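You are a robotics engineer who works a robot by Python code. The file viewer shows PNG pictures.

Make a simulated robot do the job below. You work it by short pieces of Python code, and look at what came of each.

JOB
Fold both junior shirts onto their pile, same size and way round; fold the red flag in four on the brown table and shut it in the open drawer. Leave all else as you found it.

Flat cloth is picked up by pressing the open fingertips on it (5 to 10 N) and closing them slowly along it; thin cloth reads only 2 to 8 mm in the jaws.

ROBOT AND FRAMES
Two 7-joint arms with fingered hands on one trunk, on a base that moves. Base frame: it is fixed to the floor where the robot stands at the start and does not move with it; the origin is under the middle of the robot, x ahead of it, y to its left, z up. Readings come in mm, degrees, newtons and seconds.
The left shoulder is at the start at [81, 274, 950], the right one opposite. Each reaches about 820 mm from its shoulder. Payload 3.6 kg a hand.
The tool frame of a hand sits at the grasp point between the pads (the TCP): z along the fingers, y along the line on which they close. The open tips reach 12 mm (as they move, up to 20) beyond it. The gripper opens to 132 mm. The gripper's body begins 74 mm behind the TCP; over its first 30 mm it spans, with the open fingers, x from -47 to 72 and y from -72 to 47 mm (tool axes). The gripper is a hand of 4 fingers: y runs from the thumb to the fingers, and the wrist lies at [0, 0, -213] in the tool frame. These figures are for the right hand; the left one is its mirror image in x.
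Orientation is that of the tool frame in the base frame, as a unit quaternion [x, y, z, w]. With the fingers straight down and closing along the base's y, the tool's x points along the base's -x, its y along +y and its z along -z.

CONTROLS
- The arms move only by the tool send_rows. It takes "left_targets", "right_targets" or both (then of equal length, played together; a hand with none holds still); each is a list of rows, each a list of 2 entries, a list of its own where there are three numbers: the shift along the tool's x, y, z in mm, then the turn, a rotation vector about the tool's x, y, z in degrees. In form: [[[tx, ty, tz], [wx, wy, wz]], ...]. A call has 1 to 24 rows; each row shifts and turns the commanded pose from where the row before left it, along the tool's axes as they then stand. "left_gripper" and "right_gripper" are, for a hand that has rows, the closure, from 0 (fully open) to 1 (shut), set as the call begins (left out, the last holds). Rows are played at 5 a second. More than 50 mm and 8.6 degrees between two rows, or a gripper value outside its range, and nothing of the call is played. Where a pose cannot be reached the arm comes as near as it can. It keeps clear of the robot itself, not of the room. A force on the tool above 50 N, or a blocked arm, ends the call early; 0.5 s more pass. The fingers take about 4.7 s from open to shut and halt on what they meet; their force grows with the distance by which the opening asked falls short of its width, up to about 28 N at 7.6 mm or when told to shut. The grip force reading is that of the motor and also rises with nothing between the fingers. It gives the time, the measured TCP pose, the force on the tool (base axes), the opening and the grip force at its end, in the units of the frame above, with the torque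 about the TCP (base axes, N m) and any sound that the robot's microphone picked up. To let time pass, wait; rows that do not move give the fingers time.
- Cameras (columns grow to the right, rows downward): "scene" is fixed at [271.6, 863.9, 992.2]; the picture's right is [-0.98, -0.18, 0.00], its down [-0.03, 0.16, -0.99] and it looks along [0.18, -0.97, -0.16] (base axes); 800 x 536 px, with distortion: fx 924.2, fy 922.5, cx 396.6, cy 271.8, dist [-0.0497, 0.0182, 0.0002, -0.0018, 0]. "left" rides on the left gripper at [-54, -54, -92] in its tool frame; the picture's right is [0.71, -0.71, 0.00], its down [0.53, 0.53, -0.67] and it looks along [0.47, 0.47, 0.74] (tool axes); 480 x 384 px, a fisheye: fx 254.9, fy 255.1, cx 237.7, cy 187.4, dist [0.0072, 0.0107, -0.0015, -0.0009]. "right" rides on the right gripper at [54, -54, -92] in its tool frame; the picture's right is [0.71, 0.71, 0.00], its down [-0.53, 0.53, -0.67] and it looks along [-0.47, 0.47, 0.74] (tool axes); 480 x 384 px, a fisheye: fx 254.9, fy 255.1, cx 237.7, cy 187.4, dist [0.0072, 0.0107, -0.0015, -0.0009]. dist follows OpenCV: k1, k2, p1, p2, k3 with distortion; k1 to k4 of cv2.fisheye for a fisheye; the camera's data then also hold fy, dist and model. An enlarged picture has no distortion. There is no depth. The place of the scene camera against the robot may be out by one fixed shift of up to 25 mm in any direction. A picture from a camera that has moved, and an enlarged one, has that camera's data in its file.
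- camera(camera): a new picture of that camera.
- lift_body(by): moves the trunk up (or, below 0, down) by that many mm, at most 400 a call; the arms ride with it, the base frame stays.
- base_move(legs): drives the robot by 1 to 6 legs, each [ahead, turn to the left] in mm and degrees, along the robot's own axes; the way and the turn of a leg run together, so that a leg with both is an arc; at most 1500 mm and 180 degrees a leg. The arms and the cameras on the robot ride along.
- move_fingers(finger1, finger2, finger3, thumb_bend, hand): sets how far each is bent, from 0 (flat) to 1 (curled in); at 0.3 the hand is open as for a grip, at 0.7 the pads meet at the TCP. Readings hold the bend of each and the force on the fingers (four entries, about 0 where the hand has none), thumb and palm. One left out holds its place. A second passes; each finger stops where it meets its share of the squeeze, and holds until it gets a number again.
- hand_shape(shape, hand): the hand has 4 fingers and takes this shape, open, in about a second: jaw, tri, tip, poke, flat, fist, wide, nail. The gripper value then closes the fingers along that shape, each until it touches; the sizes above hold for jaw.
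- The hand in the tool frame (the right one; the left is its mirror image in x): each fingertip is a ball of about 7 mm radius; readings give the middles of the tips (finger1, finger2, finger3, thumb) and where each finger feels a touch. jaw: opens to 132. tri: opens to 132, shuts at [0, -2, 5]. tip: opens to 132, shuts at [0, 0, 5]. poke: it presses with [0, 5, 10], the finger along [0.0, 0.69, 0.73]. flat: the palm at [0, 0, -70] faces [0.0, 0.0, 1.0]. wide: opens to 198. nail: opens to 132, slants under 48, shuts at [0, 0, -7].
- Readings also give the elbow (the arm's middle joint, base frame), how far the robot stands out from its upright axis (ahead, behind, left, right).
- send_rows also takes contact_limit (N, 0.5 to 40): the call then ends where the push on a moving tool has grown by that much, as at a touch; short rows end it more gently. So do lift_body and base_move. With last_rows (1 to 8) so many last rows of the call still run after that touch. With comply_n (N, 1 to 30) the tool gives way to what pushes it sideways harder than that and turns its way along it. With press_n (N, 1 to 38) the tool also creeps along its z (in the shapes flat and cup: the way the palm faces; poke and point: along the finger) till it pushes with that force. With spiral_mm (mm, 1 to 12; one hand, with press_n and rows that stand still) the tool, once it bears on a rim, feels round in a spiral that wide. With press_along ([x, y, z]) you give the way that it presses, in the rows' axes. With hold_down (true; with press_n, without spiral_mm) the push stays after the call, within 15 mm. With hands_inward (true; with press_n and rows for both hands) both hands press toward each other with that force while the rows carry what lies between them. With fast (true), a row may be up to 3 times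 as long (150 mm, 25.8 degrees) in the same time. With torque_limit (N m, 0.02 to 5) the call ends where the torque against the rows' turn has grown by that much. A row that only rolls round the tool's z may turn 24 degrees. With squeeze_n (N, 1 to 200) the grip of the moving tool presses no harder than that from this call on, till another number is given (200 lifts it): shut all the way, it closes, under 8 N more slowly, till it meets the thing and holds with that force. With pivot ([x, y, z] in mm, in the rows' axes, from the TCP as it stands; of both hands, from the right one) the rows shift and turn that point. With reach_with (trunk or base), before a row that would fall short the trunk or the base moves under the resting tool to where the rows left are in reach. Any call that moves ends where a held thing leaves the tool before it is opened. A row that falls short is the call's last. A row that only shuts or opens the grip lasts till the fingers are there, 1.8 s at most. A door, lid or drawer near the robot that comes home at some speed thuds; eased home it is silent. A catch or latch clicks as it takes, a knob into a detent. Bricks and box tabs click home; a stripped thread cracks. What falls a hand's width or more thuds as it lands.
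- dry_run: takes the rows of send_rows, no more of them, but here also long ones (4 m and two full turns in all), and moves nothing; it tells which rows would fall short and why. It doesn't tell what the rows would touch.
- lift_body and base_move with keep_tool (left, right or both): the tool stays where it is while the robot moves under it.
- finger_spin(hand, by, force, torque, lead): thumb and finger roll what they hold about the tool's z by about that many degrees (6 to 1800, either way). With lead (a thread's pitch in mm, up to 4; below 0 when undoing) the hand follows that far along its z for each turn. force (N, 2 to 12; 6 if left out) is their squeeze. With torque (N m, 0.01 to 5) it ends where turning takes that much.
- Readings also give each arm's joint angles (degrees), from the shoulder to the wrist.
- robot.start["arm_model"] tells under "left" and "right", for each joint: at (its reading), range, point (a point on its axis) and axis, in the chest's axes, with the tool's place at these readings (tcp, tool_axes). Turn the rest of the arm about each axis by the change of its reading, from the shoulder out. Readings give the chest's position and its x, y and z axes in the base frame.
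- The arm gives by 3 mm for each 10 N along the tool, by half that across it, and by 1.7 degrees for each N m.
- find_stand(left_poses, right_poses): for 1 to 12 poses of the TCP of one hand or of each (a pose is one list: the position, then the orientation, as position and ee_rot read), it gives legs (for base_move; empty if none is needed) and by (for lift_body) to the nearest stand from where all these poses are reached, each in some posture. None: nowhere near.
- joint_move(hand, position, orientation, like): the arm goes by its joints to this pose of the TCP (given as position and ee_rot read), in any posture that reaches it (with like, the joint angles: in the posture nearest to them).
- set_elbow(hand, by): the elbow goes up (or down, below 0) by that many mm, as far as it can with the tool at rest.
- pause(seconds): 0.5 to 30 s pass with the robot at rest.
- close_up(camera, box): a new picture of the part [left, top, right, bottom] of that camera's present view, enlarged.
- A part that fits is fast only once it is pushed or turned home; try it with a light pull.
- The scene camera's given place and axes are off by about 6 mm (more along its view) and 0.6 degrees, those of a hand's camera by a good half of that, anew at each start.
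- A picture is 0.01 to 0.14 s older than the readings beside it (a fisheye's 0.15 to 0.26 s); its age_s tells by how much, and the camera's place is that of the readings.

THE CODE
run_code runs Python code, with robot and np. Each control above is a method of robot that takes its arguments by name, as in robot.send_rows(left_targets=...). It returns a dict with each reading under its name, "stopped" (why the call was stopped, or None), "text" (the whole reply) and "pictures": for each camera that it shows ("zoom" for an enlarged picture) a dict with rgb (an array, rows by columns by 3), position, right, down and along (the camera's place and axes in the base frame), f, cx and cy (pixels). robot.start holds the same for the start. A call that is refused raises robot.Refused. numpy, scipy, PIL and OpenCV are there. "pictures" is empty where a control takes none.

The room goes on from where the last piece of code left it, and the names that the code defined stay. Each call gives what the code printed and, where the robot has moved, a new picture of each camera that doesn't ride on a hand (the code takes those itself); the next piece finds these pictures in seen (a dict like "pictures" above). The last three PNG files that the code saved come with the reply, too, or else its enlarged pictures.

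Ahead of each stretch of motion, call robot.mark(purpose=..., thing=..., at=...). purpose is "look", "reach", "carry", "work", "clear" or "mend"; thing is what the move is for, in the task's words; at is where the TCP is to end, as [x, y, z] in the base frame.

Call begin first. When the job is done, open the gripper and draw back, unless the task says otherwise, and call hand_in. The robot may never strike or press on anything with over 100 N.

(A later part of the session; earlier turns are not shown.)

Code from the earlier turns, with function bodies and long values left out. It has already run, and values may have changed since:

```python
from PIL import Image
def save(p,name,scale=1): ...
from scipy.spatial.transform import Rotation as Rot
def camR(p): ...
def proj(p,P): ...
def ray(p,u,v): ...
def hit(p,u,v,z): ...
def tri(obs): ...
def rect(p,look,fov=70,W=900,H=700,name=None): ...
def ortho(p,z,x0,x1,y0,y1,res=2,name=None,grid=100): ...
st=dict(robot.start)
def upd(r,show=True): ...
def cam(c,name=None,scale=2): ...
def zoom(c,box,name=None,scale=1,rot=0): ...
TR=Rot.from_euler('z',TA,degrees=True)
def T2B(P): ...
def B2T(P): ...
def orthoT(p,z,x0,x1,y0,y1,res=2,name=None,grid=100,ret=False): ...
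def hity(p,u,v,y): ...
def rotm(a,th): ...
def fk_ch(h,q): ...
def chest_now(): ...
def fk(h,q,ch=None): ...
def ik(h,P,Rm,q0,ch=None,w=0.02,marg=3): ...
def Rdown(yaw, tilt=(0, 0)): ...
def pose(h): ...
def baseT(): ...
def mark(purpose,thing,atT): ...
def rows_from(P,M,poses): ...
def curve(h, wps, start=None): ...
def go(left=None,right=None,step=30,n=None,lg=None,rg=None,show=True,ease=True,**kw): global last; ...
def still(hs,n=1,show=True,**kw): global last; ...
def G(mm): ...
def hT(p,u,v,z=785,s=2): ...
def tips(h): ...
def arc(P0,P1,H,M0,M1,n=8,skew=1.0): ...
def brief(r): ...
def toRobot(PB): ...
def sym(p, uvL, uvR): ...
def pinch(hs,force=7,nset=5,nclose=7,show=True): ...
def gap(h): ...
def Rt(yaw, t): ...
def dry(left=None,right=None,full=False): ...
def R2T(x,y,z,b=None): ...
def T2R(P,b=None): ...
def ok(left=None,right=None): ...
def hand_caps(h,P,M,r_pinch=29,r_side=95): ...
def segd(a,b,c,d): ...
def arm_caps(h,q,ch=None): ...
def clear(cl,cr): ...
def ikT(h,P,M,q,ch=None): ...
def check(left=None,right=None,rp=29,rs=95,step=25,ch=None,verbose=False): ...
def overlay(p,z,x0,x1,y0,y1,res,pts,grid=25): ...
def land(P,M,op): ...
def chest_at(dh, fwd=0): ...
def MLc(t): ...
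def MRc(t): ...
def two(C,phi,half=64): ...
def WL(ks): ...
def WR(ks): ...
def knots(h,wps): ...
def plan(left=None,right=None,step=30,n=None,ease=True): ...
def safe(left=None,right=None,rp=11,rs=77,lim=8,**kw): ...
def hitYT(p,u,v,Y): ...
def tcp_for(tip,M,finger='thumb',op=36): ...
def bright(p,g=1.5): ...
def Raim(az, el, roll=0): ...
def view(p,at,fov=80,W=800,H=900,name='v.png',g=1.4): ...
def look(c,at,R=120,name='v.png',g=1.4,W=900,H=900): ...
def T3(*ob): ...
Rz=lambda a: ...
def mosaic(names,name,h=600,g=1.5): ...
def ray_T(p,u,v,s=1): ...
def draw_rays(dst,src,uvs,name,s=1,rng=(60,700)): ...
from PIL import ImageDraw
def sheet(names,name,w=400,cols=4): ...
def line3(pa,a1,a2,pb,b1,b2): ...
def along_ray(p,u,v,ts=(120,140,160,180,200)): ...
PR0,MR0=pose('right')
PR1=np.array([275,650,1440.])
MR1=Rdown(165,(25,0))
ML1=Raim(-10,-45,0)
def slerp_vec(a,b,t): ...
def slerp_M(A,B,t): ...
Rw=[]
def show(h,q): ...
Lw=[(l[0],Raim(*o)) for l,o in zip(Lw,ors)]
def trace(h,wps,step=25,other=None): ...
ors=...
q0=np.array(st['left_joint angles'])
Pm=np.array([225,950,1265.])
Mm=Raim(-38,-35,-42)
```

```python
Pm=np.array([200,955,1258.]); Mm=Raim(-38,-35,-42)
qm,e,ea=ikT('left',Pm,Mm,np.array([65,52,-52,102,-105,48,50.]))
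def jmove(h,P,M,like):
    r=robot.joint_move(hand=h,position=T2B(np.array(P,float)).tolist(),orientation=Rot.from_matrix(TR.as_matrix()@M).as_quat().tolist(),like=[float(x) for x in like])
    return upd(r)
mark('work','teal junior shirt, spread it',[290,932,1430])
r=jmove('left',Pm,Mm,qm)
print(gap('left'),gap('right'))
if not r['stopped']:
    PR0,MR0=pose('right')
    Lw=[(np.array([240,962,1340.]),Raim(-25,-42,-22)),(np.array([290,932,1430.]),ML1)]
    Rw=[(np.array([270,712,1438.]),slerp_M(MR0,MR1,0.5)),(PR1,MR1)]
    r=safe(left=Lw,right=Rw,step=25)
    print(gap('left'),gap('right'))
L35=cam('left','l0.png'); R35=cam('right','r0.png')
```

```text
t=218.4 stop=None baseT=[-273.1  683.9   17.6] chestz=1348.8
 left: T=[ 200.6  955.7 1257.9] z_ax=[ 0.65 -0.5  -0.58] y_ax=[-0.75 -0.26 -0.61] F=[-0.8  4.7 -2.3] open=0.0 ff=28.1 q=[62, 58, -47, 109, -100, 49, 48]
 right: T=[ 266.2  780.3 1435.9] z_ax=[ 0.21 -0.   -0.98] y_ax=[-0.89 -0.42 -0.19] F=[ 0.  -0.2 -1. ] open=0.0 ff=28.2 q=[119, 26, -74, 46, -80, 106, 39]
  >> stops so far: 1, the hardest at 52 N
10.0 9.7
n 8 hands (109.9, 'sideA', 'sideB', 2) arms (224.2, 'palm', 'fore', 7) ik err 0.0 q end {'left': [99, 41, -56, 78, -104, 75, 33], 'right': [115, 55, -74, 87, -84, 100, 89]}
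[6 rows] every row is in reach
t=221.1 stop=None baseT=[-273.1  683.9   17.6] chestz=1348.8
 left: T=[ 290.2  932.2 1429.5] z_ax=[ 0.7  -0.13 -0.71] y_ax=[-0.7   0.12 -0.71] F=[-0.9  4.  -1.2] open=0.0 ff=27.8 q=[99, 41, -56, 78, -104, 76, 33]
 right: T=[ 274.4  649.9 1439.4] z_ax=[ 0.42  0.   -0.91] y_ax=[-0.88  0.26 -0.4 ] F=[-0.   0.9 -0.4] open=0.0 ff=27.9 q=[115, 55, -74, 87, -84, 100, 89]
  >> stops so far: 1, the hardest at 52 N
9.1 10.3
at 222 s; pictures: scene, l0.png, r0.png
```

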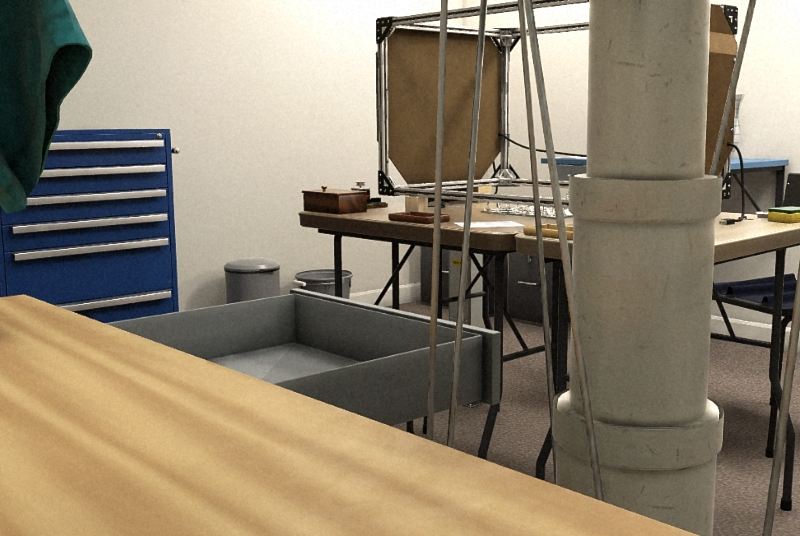

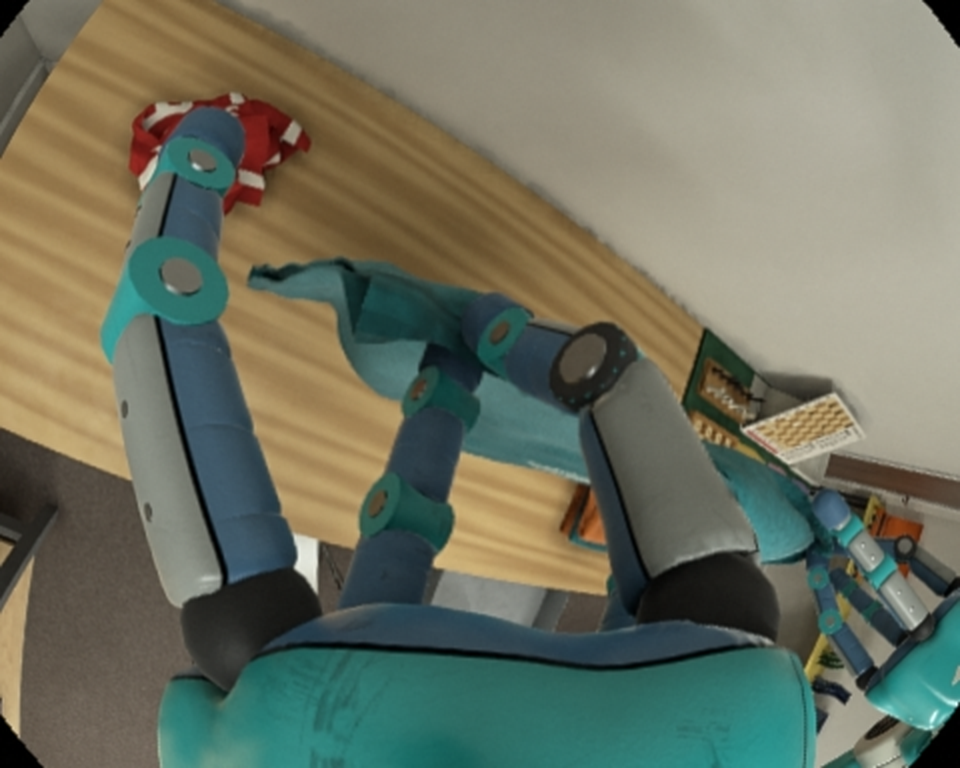

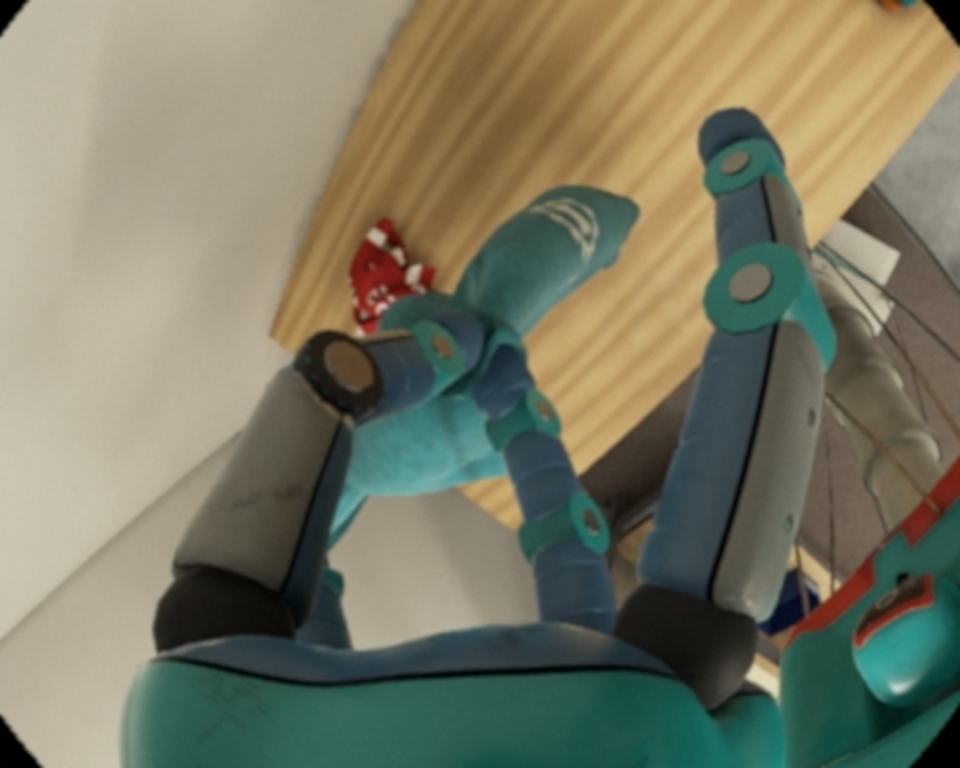

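```python
zl=zoom('left',[100,60,400,300],None); Image.fromarray(bright(zl,1.5)['rgb']).resize((1000,int(1000*zl['rgb'].shape[0]/zl['rgb'].shape[1])),Image.LANCZOS).save('v1.png')
zr=zoom('right',[120,60,360,300],None); Image.fromarray(bright(zr,1.4)['rgb']).resize((900,900),Image.LANCZOS).save('v2.png')
zs=zoom('scene',[0,0,260,240],None); Image.fromarray(bright(zs,1.5)['rgb']).save('v3.png')
r=upd(robot.camera(camera='left'),False) if False else None
print(gap('left'),gap('right'),st['left_fingertips'],st['right_fingertips'])
```

```text
9.1 10.3 [[-74.7, 0.0, 3.8], [-0.2, 4.9, 9.9], [75.3, -0.3, 3.6], [-0.2, -4.2, 6.7]] [[75.2, 0.7, 4.0], [0.0, 7.5, 6.5], [-83.7, 0.4, 0.8], [-1.0, -2.8, 4.8]]
at 224 s; pictures: v1.png, v2.png, v3.png
```

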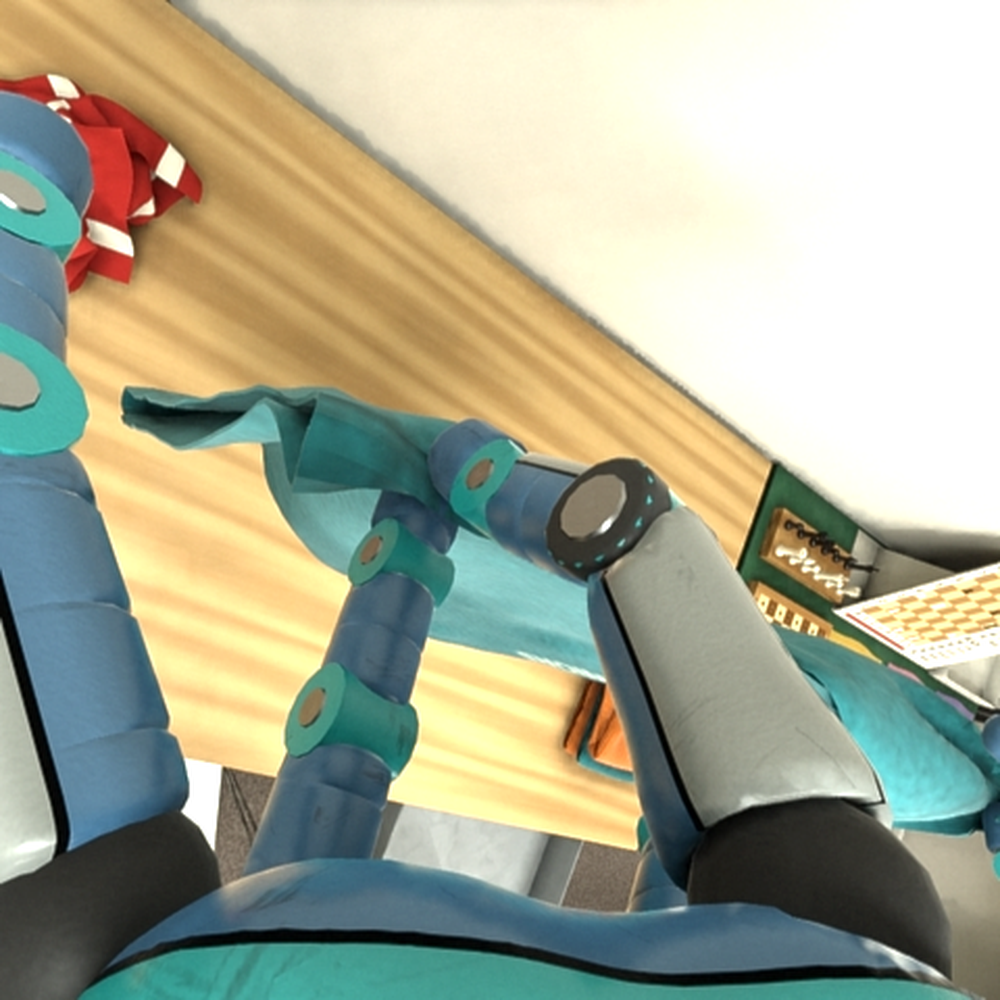

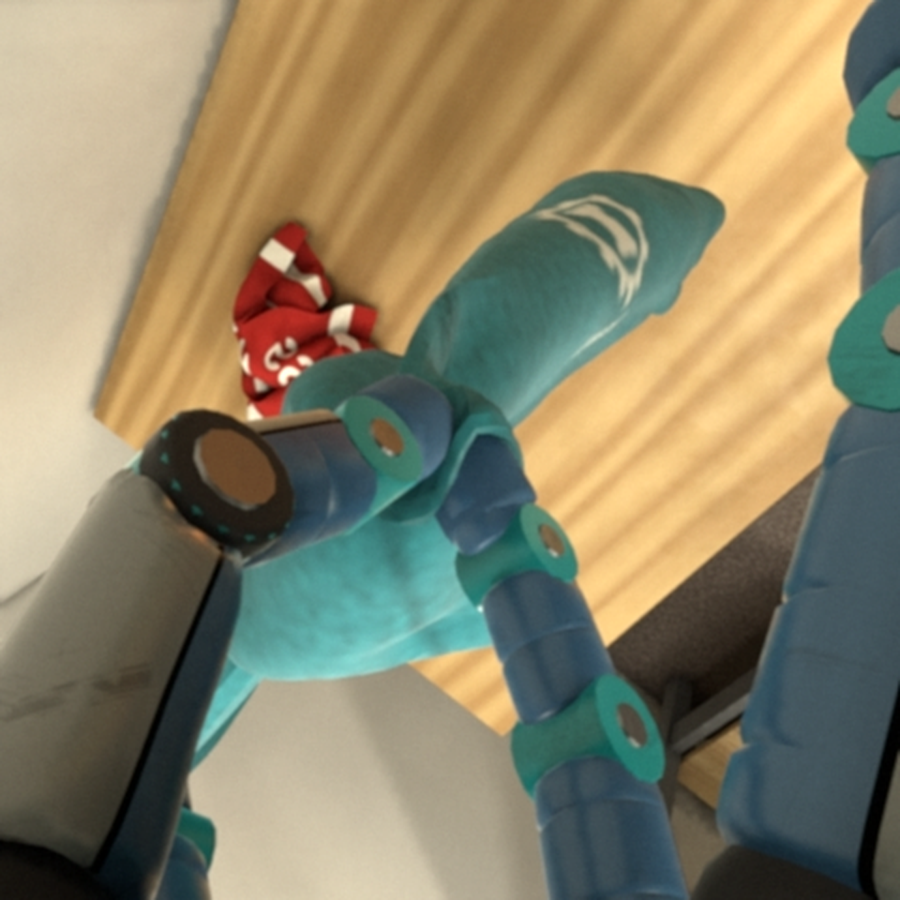

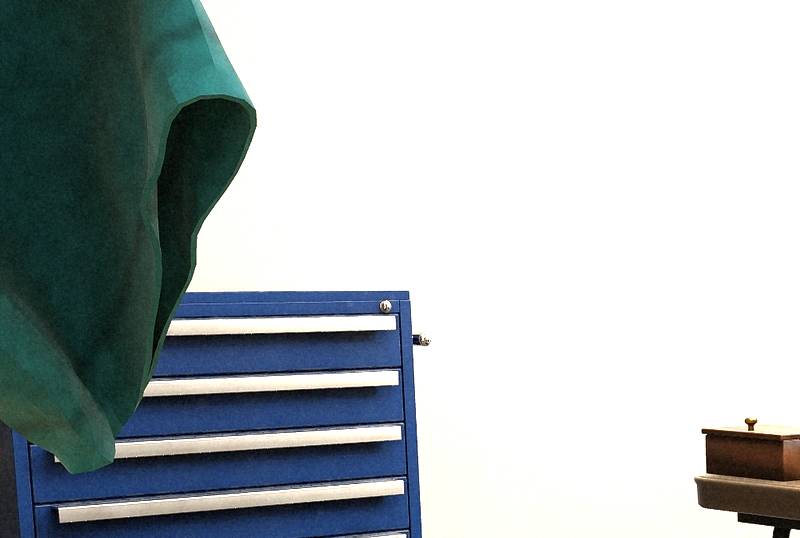

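```python
PL,_=pose('left'); PR0,MR0=pose('right')
Mt=Raim(62,-25,80)
Rw=[]
for t in (0.33,0.66,1.0):
    a=np.radians(2-55*t); P=PL+278*np.array([-0.04,-np.cos(a),np.sin(a)])
    Rw.append((P,slerp_M(MR0,Mt,t)))
print([w[0].round().tolist() for w in Rw])
back=(np.array([262,690,1120.]),Raim(62,-22,85))
check(right=Rw+[back],rp=11,rs=85); dry(right=Rw+[back])
trace('right',Rw+[back],60)
```

```text
[[279.0, 665.0, 1352.0], [279.0, 703.0, 1273.0], [279.0, 765.0, 1207.0]]
n 17 hands (97.1, 'sideA', 'sideB', 2) arms (228.9, 'palm', 'fore', 0) ik err 0.0 q end {'left': [99, 41, -56, 78, -104, 76, 33], 'right': [40, 61, -58, 115, -155, 21, 129]}
[12 rows] every row is in reach
[ 276.  652. 1417.] [111  58 -73  93 -85  94  92] 0.0
[ 278.  656. 1390.] [107  61 -72  99 -87  87  95] 0.0
[ 279.  663. 1360.] [101  64 -71 105 -90  78  99] 0.0
[ 279.  673. 1328.] [ 95  67 -71 111 -96  68 103] 0.0
[ 279.  689. 1295.] [  88   67  -70  114 -104   57  108] 0.0
[ 279.  709. 1264.] [  81   66  -70  116 -114   48  114] 0.0
[ 279.  742. 1238.] [  73   61  -68  115 -127   41  121] 0.0
[ 279.  764. 1212.] [  64   56  -64  113 -139   34  125] 0.0
[ 278.  760. 1186.] [  57   55  -62  112 -145   31  126] 0.0
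[ 273.  743. 1161.] [  51   56  -60  113 -149   29  127] 0.0
[ 267.  718. 1139.] [  45   58  -59  114 -152   25  128] 0.0
[ 262.  690. 1120.] [  39   61  -57  115 -154   21  128] 0.0
at 224 s; pictures: scene
```

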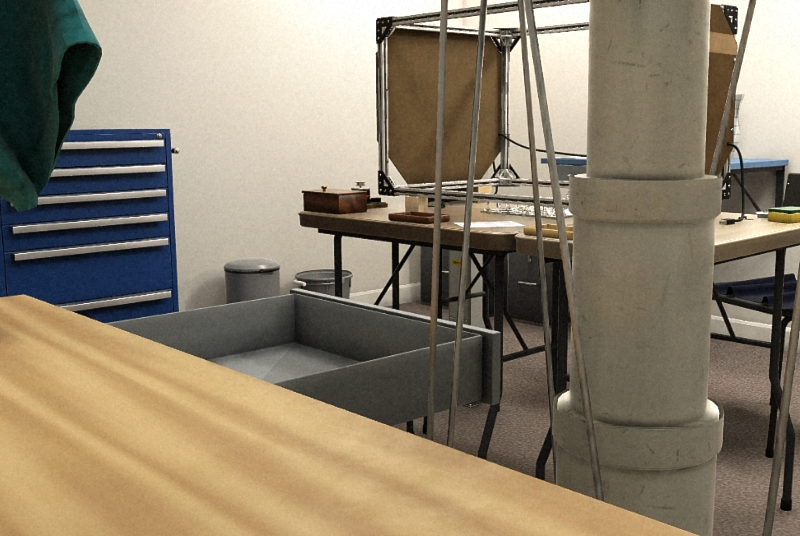

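```python
mark('work','teal junior shirt, let it hang from the hem corner',Rw[-1][0])
r=go(right=Rw,step=32,show=False)
print(r['stopped'],gap('left'),gap('right'))
R36=cam('right','r0.png')
back=(np.array([255,680,1105.]),Raim(58,-28,85))
mark('reach','teal junior shirt, cuff',back[0])
r=still(['right'],2,show=False,right_gripper=G(44))
print(r['stopped'],gap('right'))
r=go(right=[(Rw[-1][0]-45*Mt[:,2]+[0,0,-25],Mt),back],step=25)
print(gap('left'),gap('right'))
```

```text
None 9.1 10.8
None 58.0
t=229.8 stop=None baseT=[-273.1  683.9   17.6] chestz=1346.3
 left: T=[ 290.   932.1 1430. ] z_ax=[ 0.7  -0.13 -0.71] y_ax=[-0.7   0.12 -0.71] F=[-1.   4.6 -1.6] open=0.0 ff=27.8 q=[99, 41, -55, 78, -104, 76, 33]
 right: T=[ 255.5  679.9 1105.2] z_ax=[ 0.47  0.75 -0.46] y_ax=[-0.87  0.49 -0.08] F=[-0.2 -0.5  0. ] open=43.8 ff=0.0 q=[37, 60, -54, 119, -151, 31, 125]
  >> stops so far: 1, the hardest at 52 N
9.1 58.0
at 230 s; pictures: scene, r0.png
```

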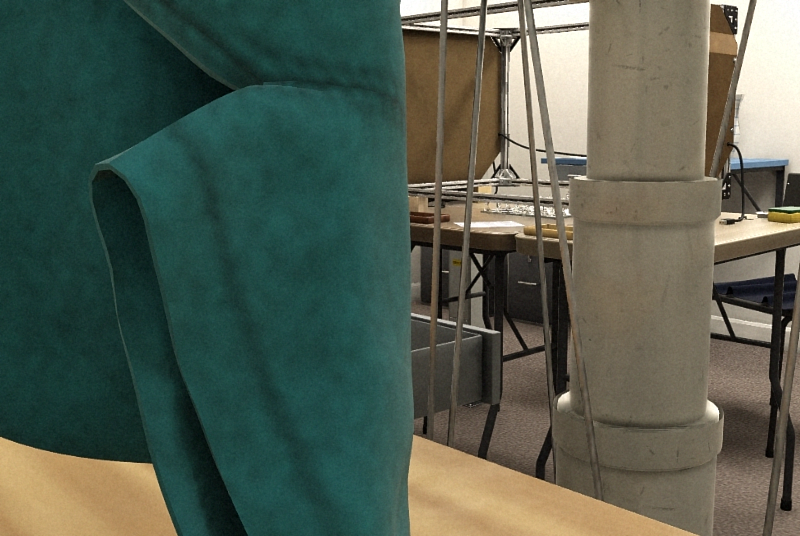

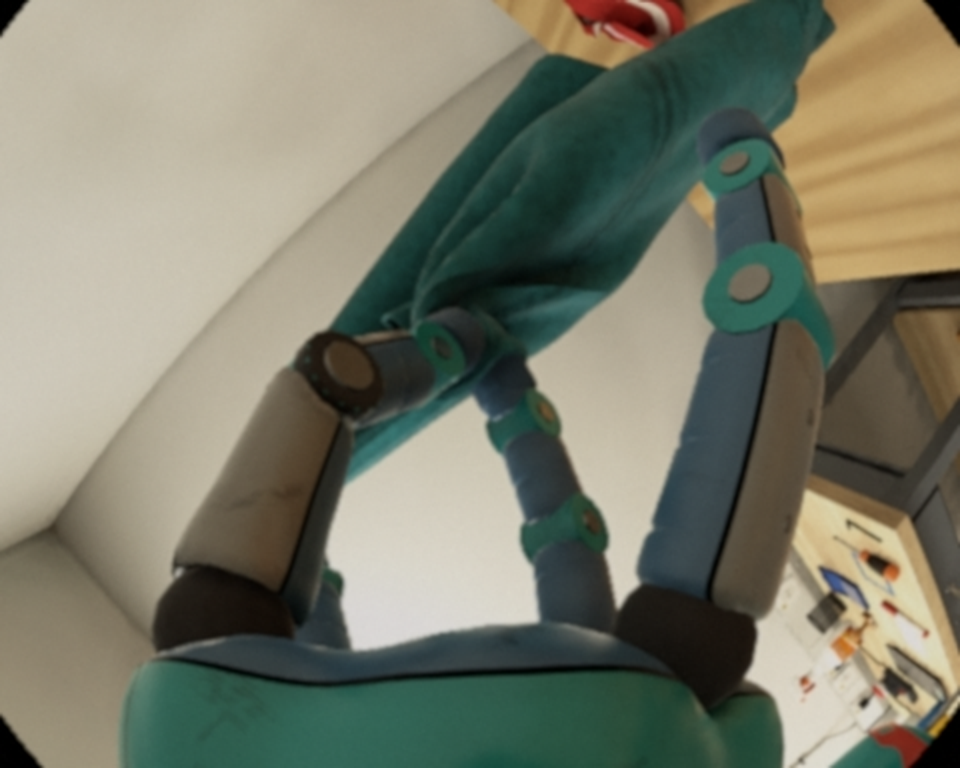

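```python
R37=cam('right','r0.png'); L37=cam('left','l0.png')
qe=look('right',(290,860,1120),R=260,name='v1.png',g=1.6)
print(B2T(qe['position']).round())
```

```text
[ 250.  562. 1104.]
at 232 s; pictures: r0.png, l0.png, v1.png
```

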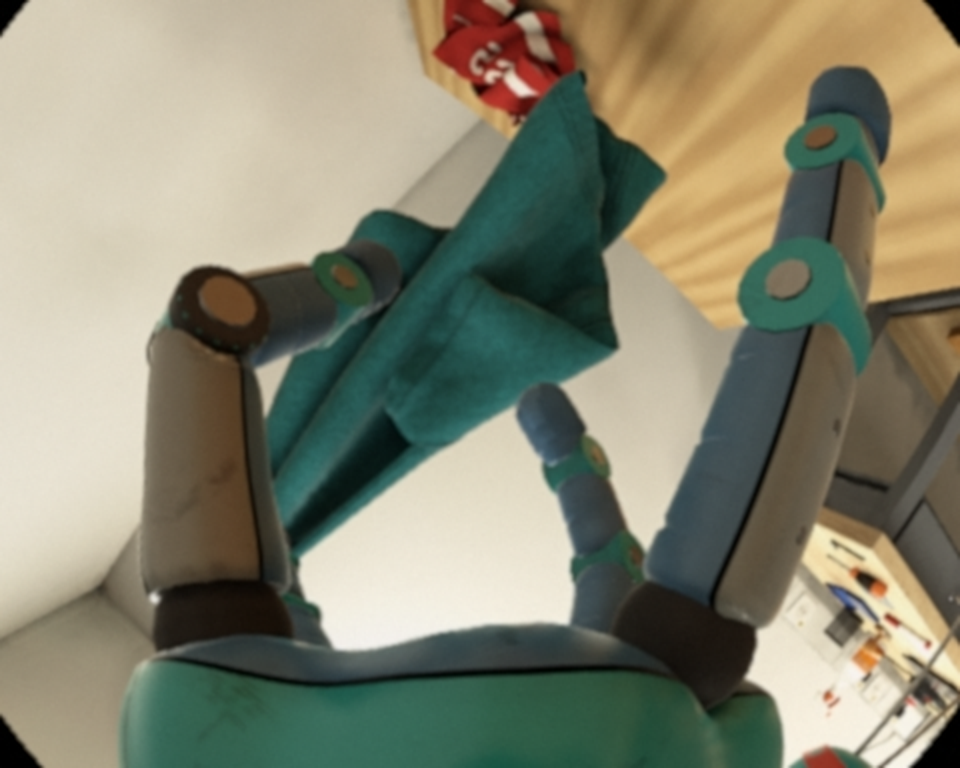

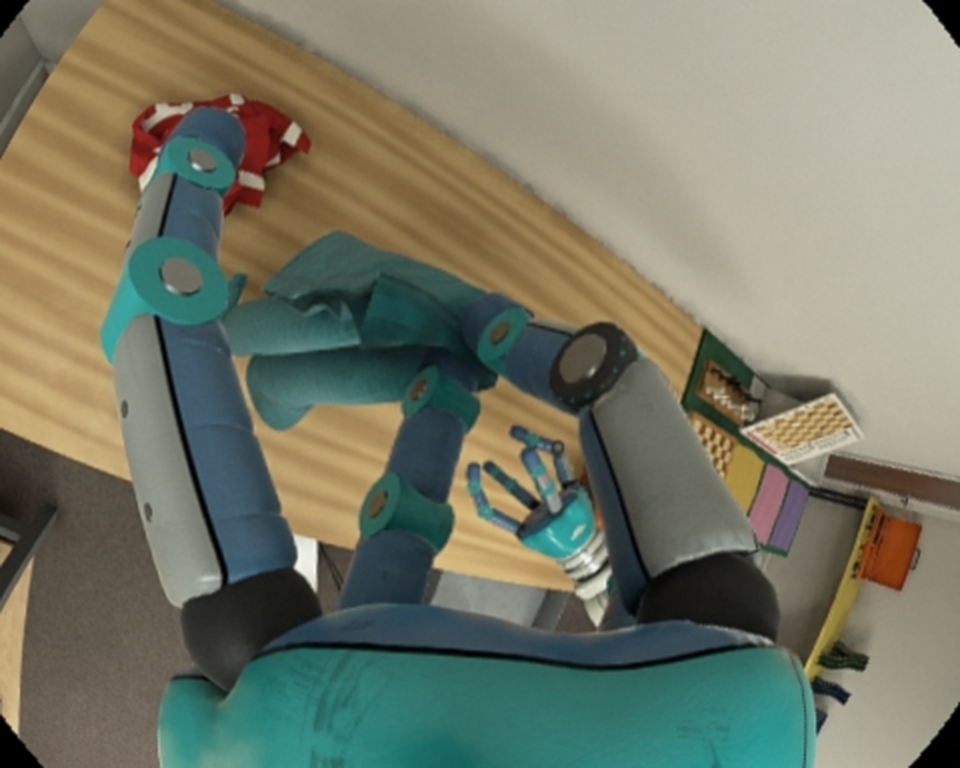

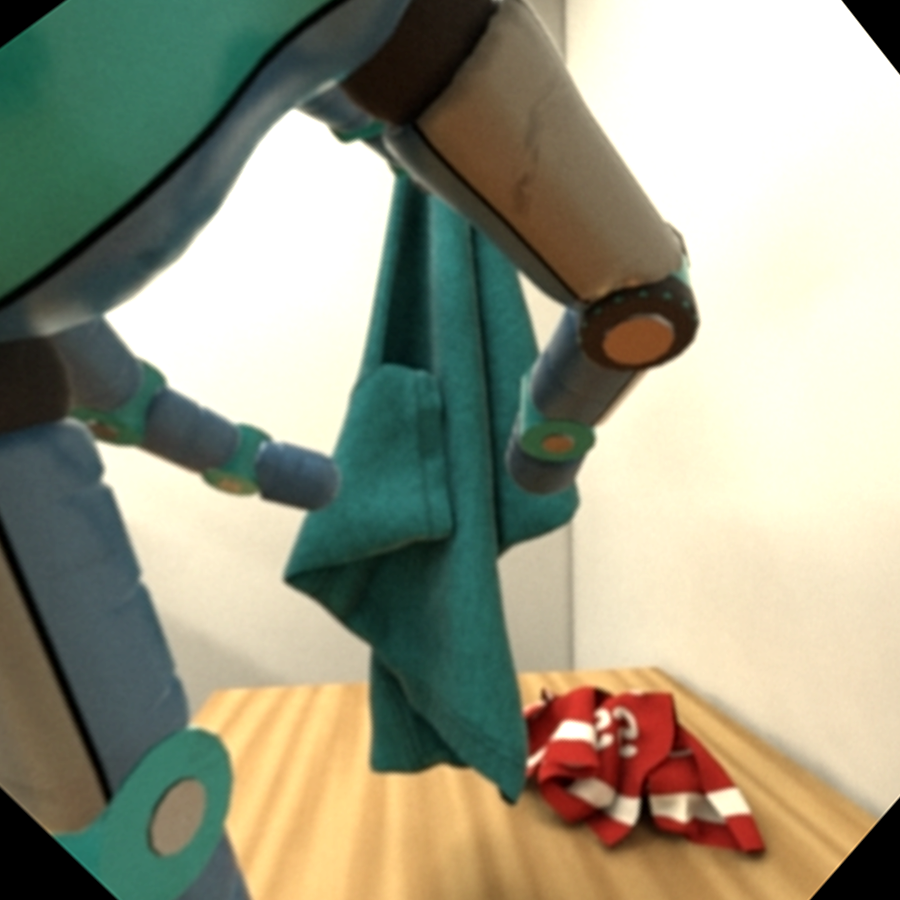

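```python
qg=look('right',(290,880,1080),R=130,name='v1.png',g=1.6)
zl=zoom('left',[150,90,310,250],None); Image.fromarray(bright(zl,1.6)['rgb']).resize((960,960),Image.LANCZOS).save('v2.png')
print(zl['rgb'].shape)
ps=cam('scene','v3.png',1)
```

```text
(480, 480, 3)
at 234 s; pictures: v1.png, v2.png, v3.png
```

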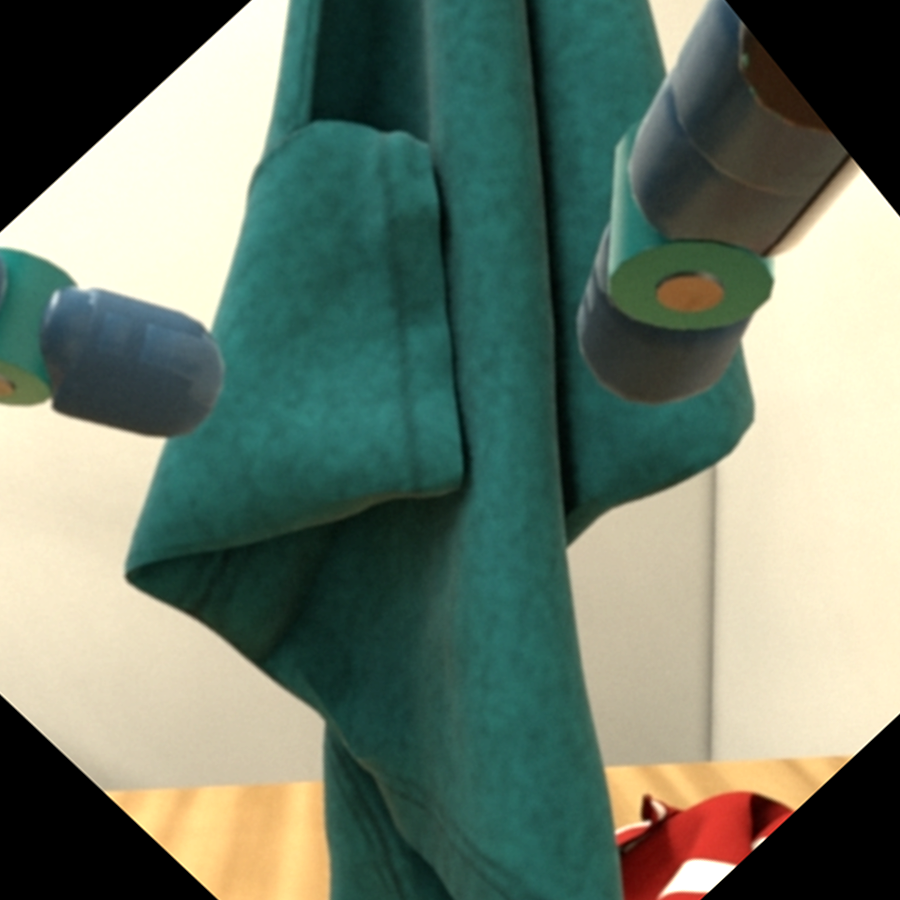

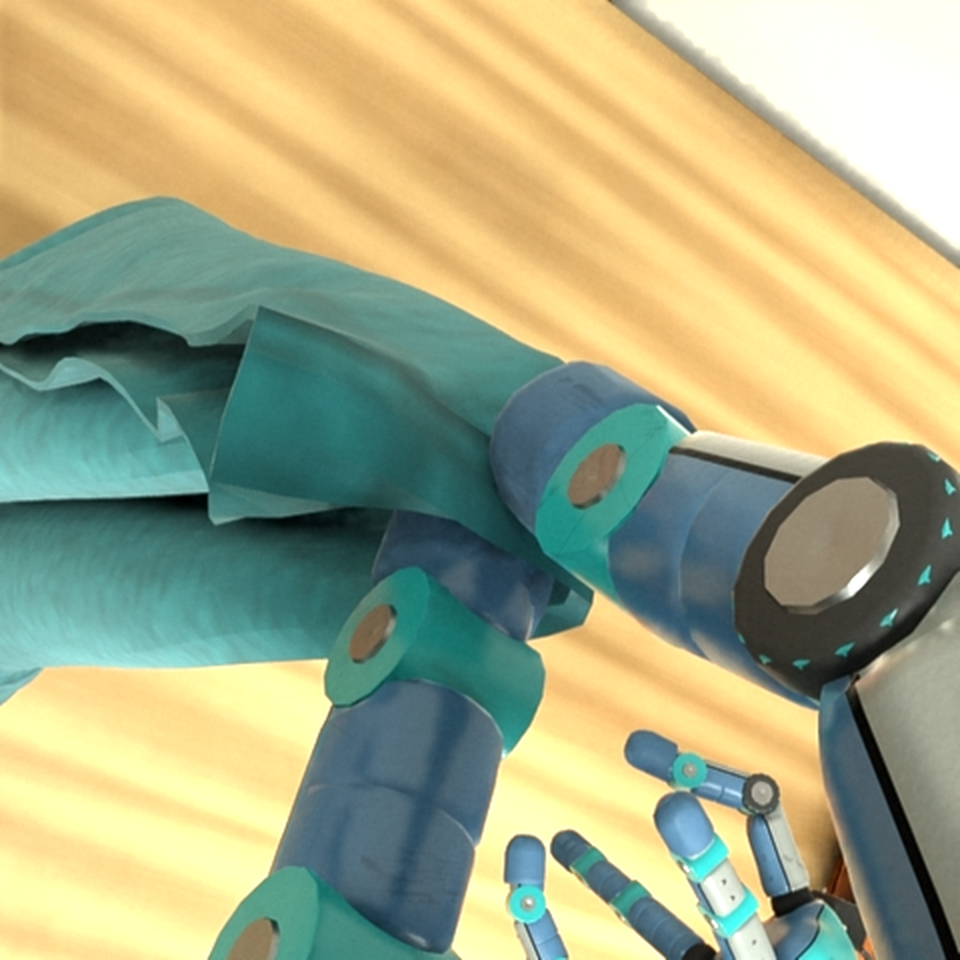

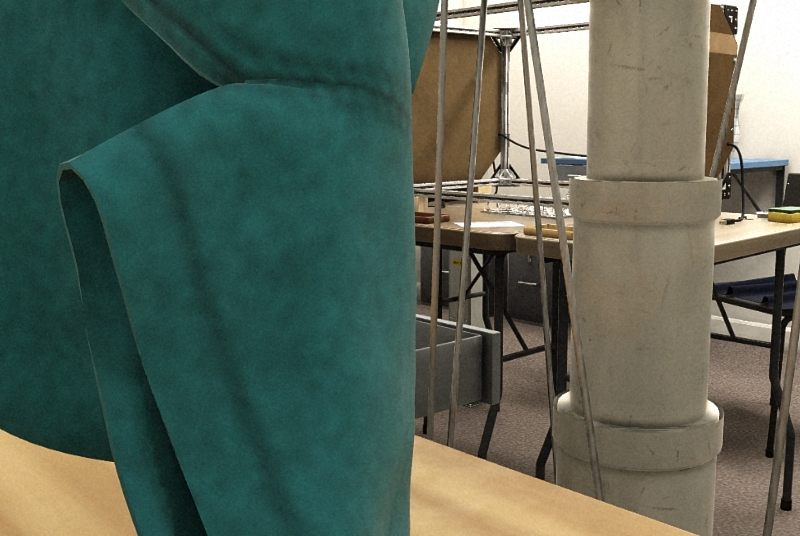

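```python
PL,_=pose('left')
cands={'fold':(127,575),'cufftop':(463,485),'cuffbot':(430,145),'armpit':(310,122),'sh':(265,665),'opp hem':(752,420)}
for n,a in cands.items():
    for b in [(593,596),(585,622),(165,197),(535,637)]:
        X,e=T3((qg,*a,1),(zl,*b,2))
        if e[0]<8: print(n,b,X,e,'dist to pinch',np.linalg.norm(X-PL).round())
def draw_rays2(dst,src,uvs,name,s=1,sd=2,rng=(240,420),g=1.6):
    im=Image.fromarray(bright(dst,g)['rgb']); im=im.resize((im.width*sd,im.height*sd),Image.LANCZOS); dr=ImageDraw.Draw(im)
    for (u,v),c in zip(uvs,['red','blue','magenta','yellow','cyan','black','white','green']):
        o,d=ray_T(src,u,v,s); d/=np.linalg.norm(d)
        for t in np.arange(rng[0],rng[1],20):
            X=o+t*d; w=proj(dst,np.array([T2B(X)]))[0]*sd
            dr.ellipse([w[0]-2,w[1]-2,w[0]+2,w[1]+2],fill=c)
            if t%40==0: dr.text((w[0]+2,w[1]+3),str(t),fill=c)
    im.save(name)
draw_rays2(zl,qg,list(cands.values())[:5]+[(560,500)],'v1.png')
for n,a in cands.items():
    o,d=ray_T(qg,*a); d/=np.linalg.norm(d); print(n,[( (o+t*d).round().astype(int).tolist(),int(np.linalg.norm(o+t*d-PL))) for t in (280,320,360)])
```

```text
opp hem (585, 622) [ 318.8  712.2 1098.7] [6.8 6.8] dist to pinch 399.0
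opp hem (165, 197) [ 391.   904.3 1086.9] [0.2 0.2] dist to pinch 359.0
opp hem (535, 637) [ 314.3  723.2 1095.5] [2. 2.] dist to pinch 395.0
fold [([206, 834, 1054], 397), ([200, 872, 1047], 397), ([193, 911, 1040], 402)]
cufftop [([288, 837, 1074], 368), ([293, 877, 1070], 364), ([299, 916, 1066], 364)]
cuffbot [([279, 835, 1158], 289), ([284, 874, 1165], 271), ([288, 913, 1173], 257)]
armpit [([251, 835, 1162], 287), ([251, 875, 1171], 268), ([251, 914, 1179], 254)]
sh [([239, 832, 1032], 414), ([237, 870, 1021], 416), ([235, 909, 1011], 423)]
opp hem [([356, 820, 1091], 362), ([371, 857, 1089], 358), ([387, 894, 1087], 357)]
at 234 s; pictures: v1.png
```

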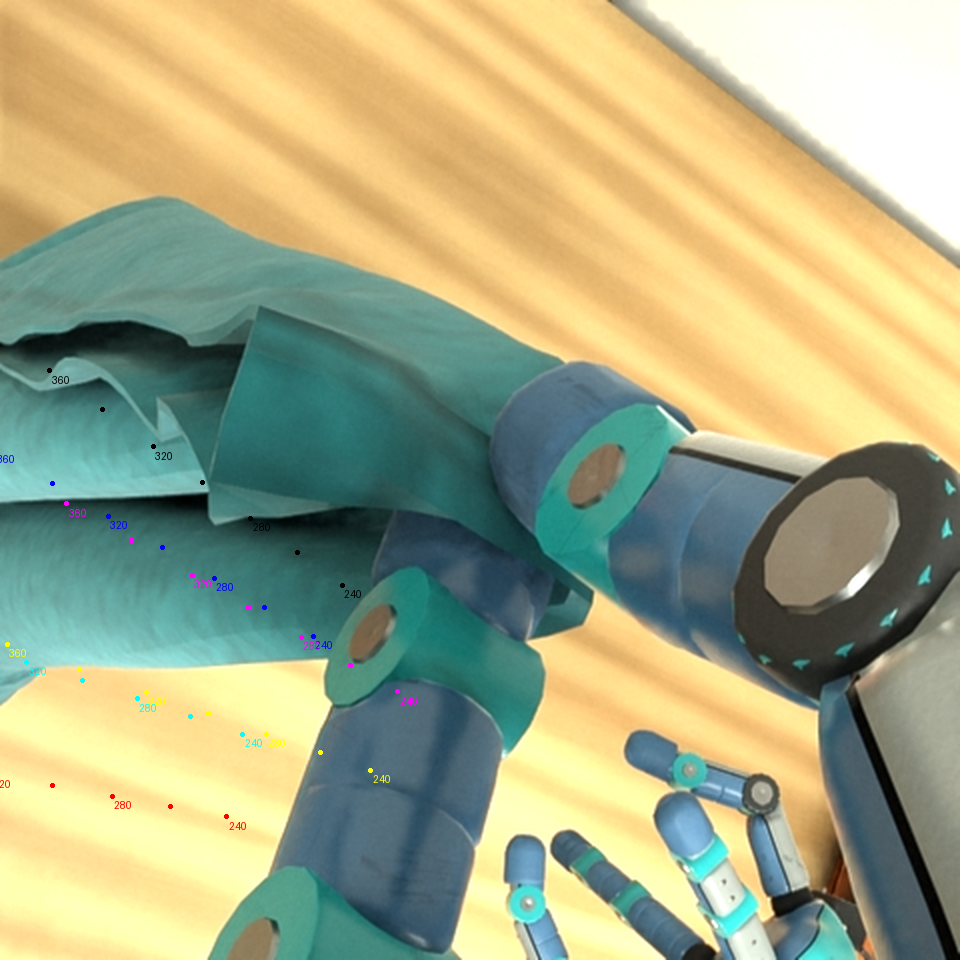

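```python
zl2=zoom('left',[90,100,240,250],None)
draw_rays2(zl2,qg,list(cands.values())[:5]+[(560,500)],'v1.png',rng=(280,480))
print(T3((qg,127,575,1),(L37,277,428,2)))
```

```text
(array([ 201. ,  886.8, 1043.9]), array([3.6, 3.6]))
at 234 s; pictures: v1.png
```

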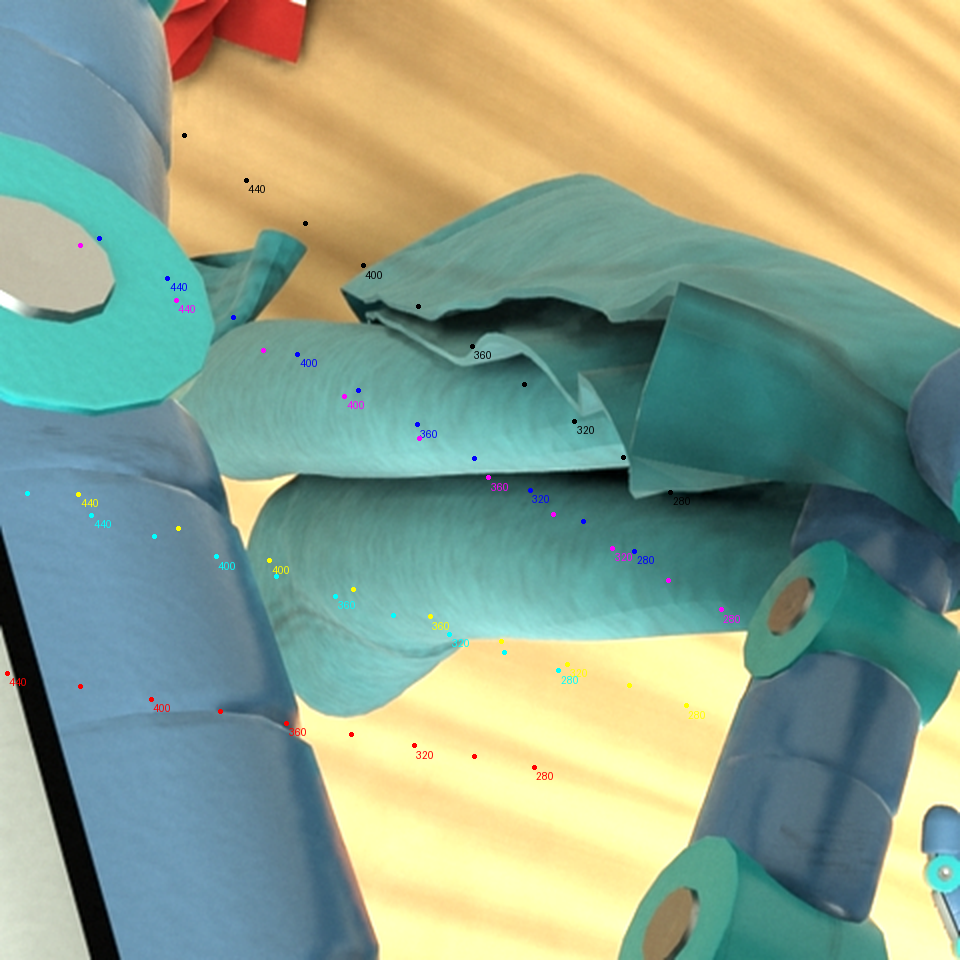

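```python
PL2=np.array([225,915,1432.]); ML2=Raim(-88,-45,0)
off=Rot.from_euler('z',-78,degrees=True).apply([3-12,-55,0]); Gr=np.array([PL2[0]+off[0],PL2[1]+off[1],1088]); print(Gr)
MRg=Raim(72,-22,88)
so=(Gr-140*MRg[:,2],MRg)
check(left=[(PL2,ML2),(PL2,ML2)],right=[so,(Gr,MRg)],rp=29,rs=90); dry(left=[(PL2,ML2),(PL2,ML2)],right=[so,(Gr,MRg)])
trace('right',[so,(Gr,MRg)],50)
```

```text
[ 169.33  912.37 1088.  ]
n 22 hands (204.1, 'f2', 'sideB', 17) arms (276.6, 'sideA', 'fore', 21) ik err 0.0 q end {'left': [98, 30, -39, 38, -67, 104, -61], 'right': [46, 23, -62, 98, -162, 33, 124]}
[15 rows] every row is in reach
[ 220.  695. 1118.] [  35   58  -52  124 -154   35  127] 0.0
[ 181.  717. 1130.] [  35   55  -52  130 -157   40  128] 0.0
[ 148.  745. 1137.] [  35   50  -54  132 -159   43  128] 0.0
[ 130.  778. 1140.] [  37   45  -56  130 -160   43  127] 0.0
[ 130.  813. 1137.] [  40   39  -58  125 -160   43  127] 0.0
[ 137.  850. 1124.] [  42   33  -59  117 -162   42  126] 0.0
[ 151.  885. 1105.] [  44   27  -61  108 -163   38  125] 0.0
[ 169.  912. 1088.] [  46   23  -62   98 -162   33  124] 0.0
at 234 s; pictures: scene
```

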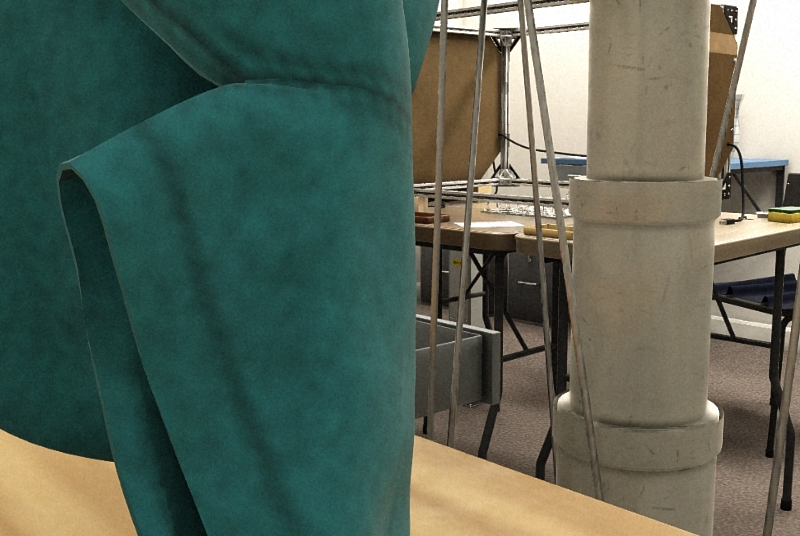

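```python
mark('reach','teal junior shirt, cuff',Gr)
r=safe(left=[(PL2,ML2)],right=[so],rp=29,rs=90,step=24)
print(gap('left'))
```

```text
n 14 hands (212.7, 'sideA', 'sideB', 13) arms (322.7, 'fore', 'sideB', 13) ik err 0.0 q end {'left': [98, 29, -39, 38, -67, 104, -61], 'right': [38, 43, -56, 128, -159, 42, 127]}
[11 rows] every row is in reach
t=237.4 stop=None baseT=[-273.1  683.9   17.6] chestz=1346.8
 left: T=[ 224.3  914.8 1431.9] z_ax=[ 0.02 -0.71 -0.7 ] y_ax=[-0.02  0.7  -0.71] F=[-0.2  1.2 -3.4] open=0.0 ff=27.9 q=[98, 30, -40, 39, -65, 104, -61]
 right: T=[ 129.3  789.4 1140.2] z_ax=[ 0.29  0.88 -0.38] y_ax=[-0.95  0.3  -0.03] F=[-0.3 -0.7 -0.2] open=43.8 ff=0.0 q=[34, 40, -51, 129, -156, 45, 119]
  >> stops so far: 1, the hardest at 52 N
9.1
at 237 s; pictures: scene
```

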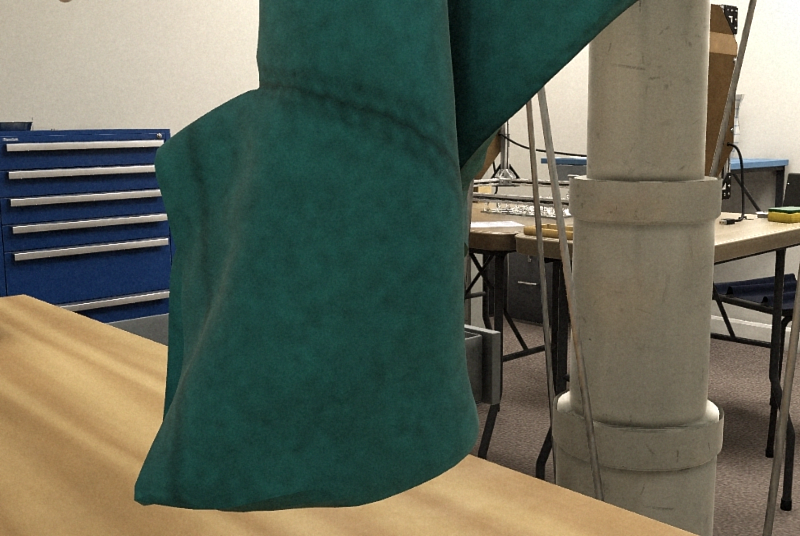

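```python
R38=cam('right','r0.png'); L38=cam('left','l0.png')
qh=look('right',Gr+[10,0,10],R=130,name='v1.png',g=1.6)
print(B2T(qh['position']).round())
```

```text
[ 149.  673. 1127.]
at 240 s; pictures: r0.png, l0.png, v1.png
```

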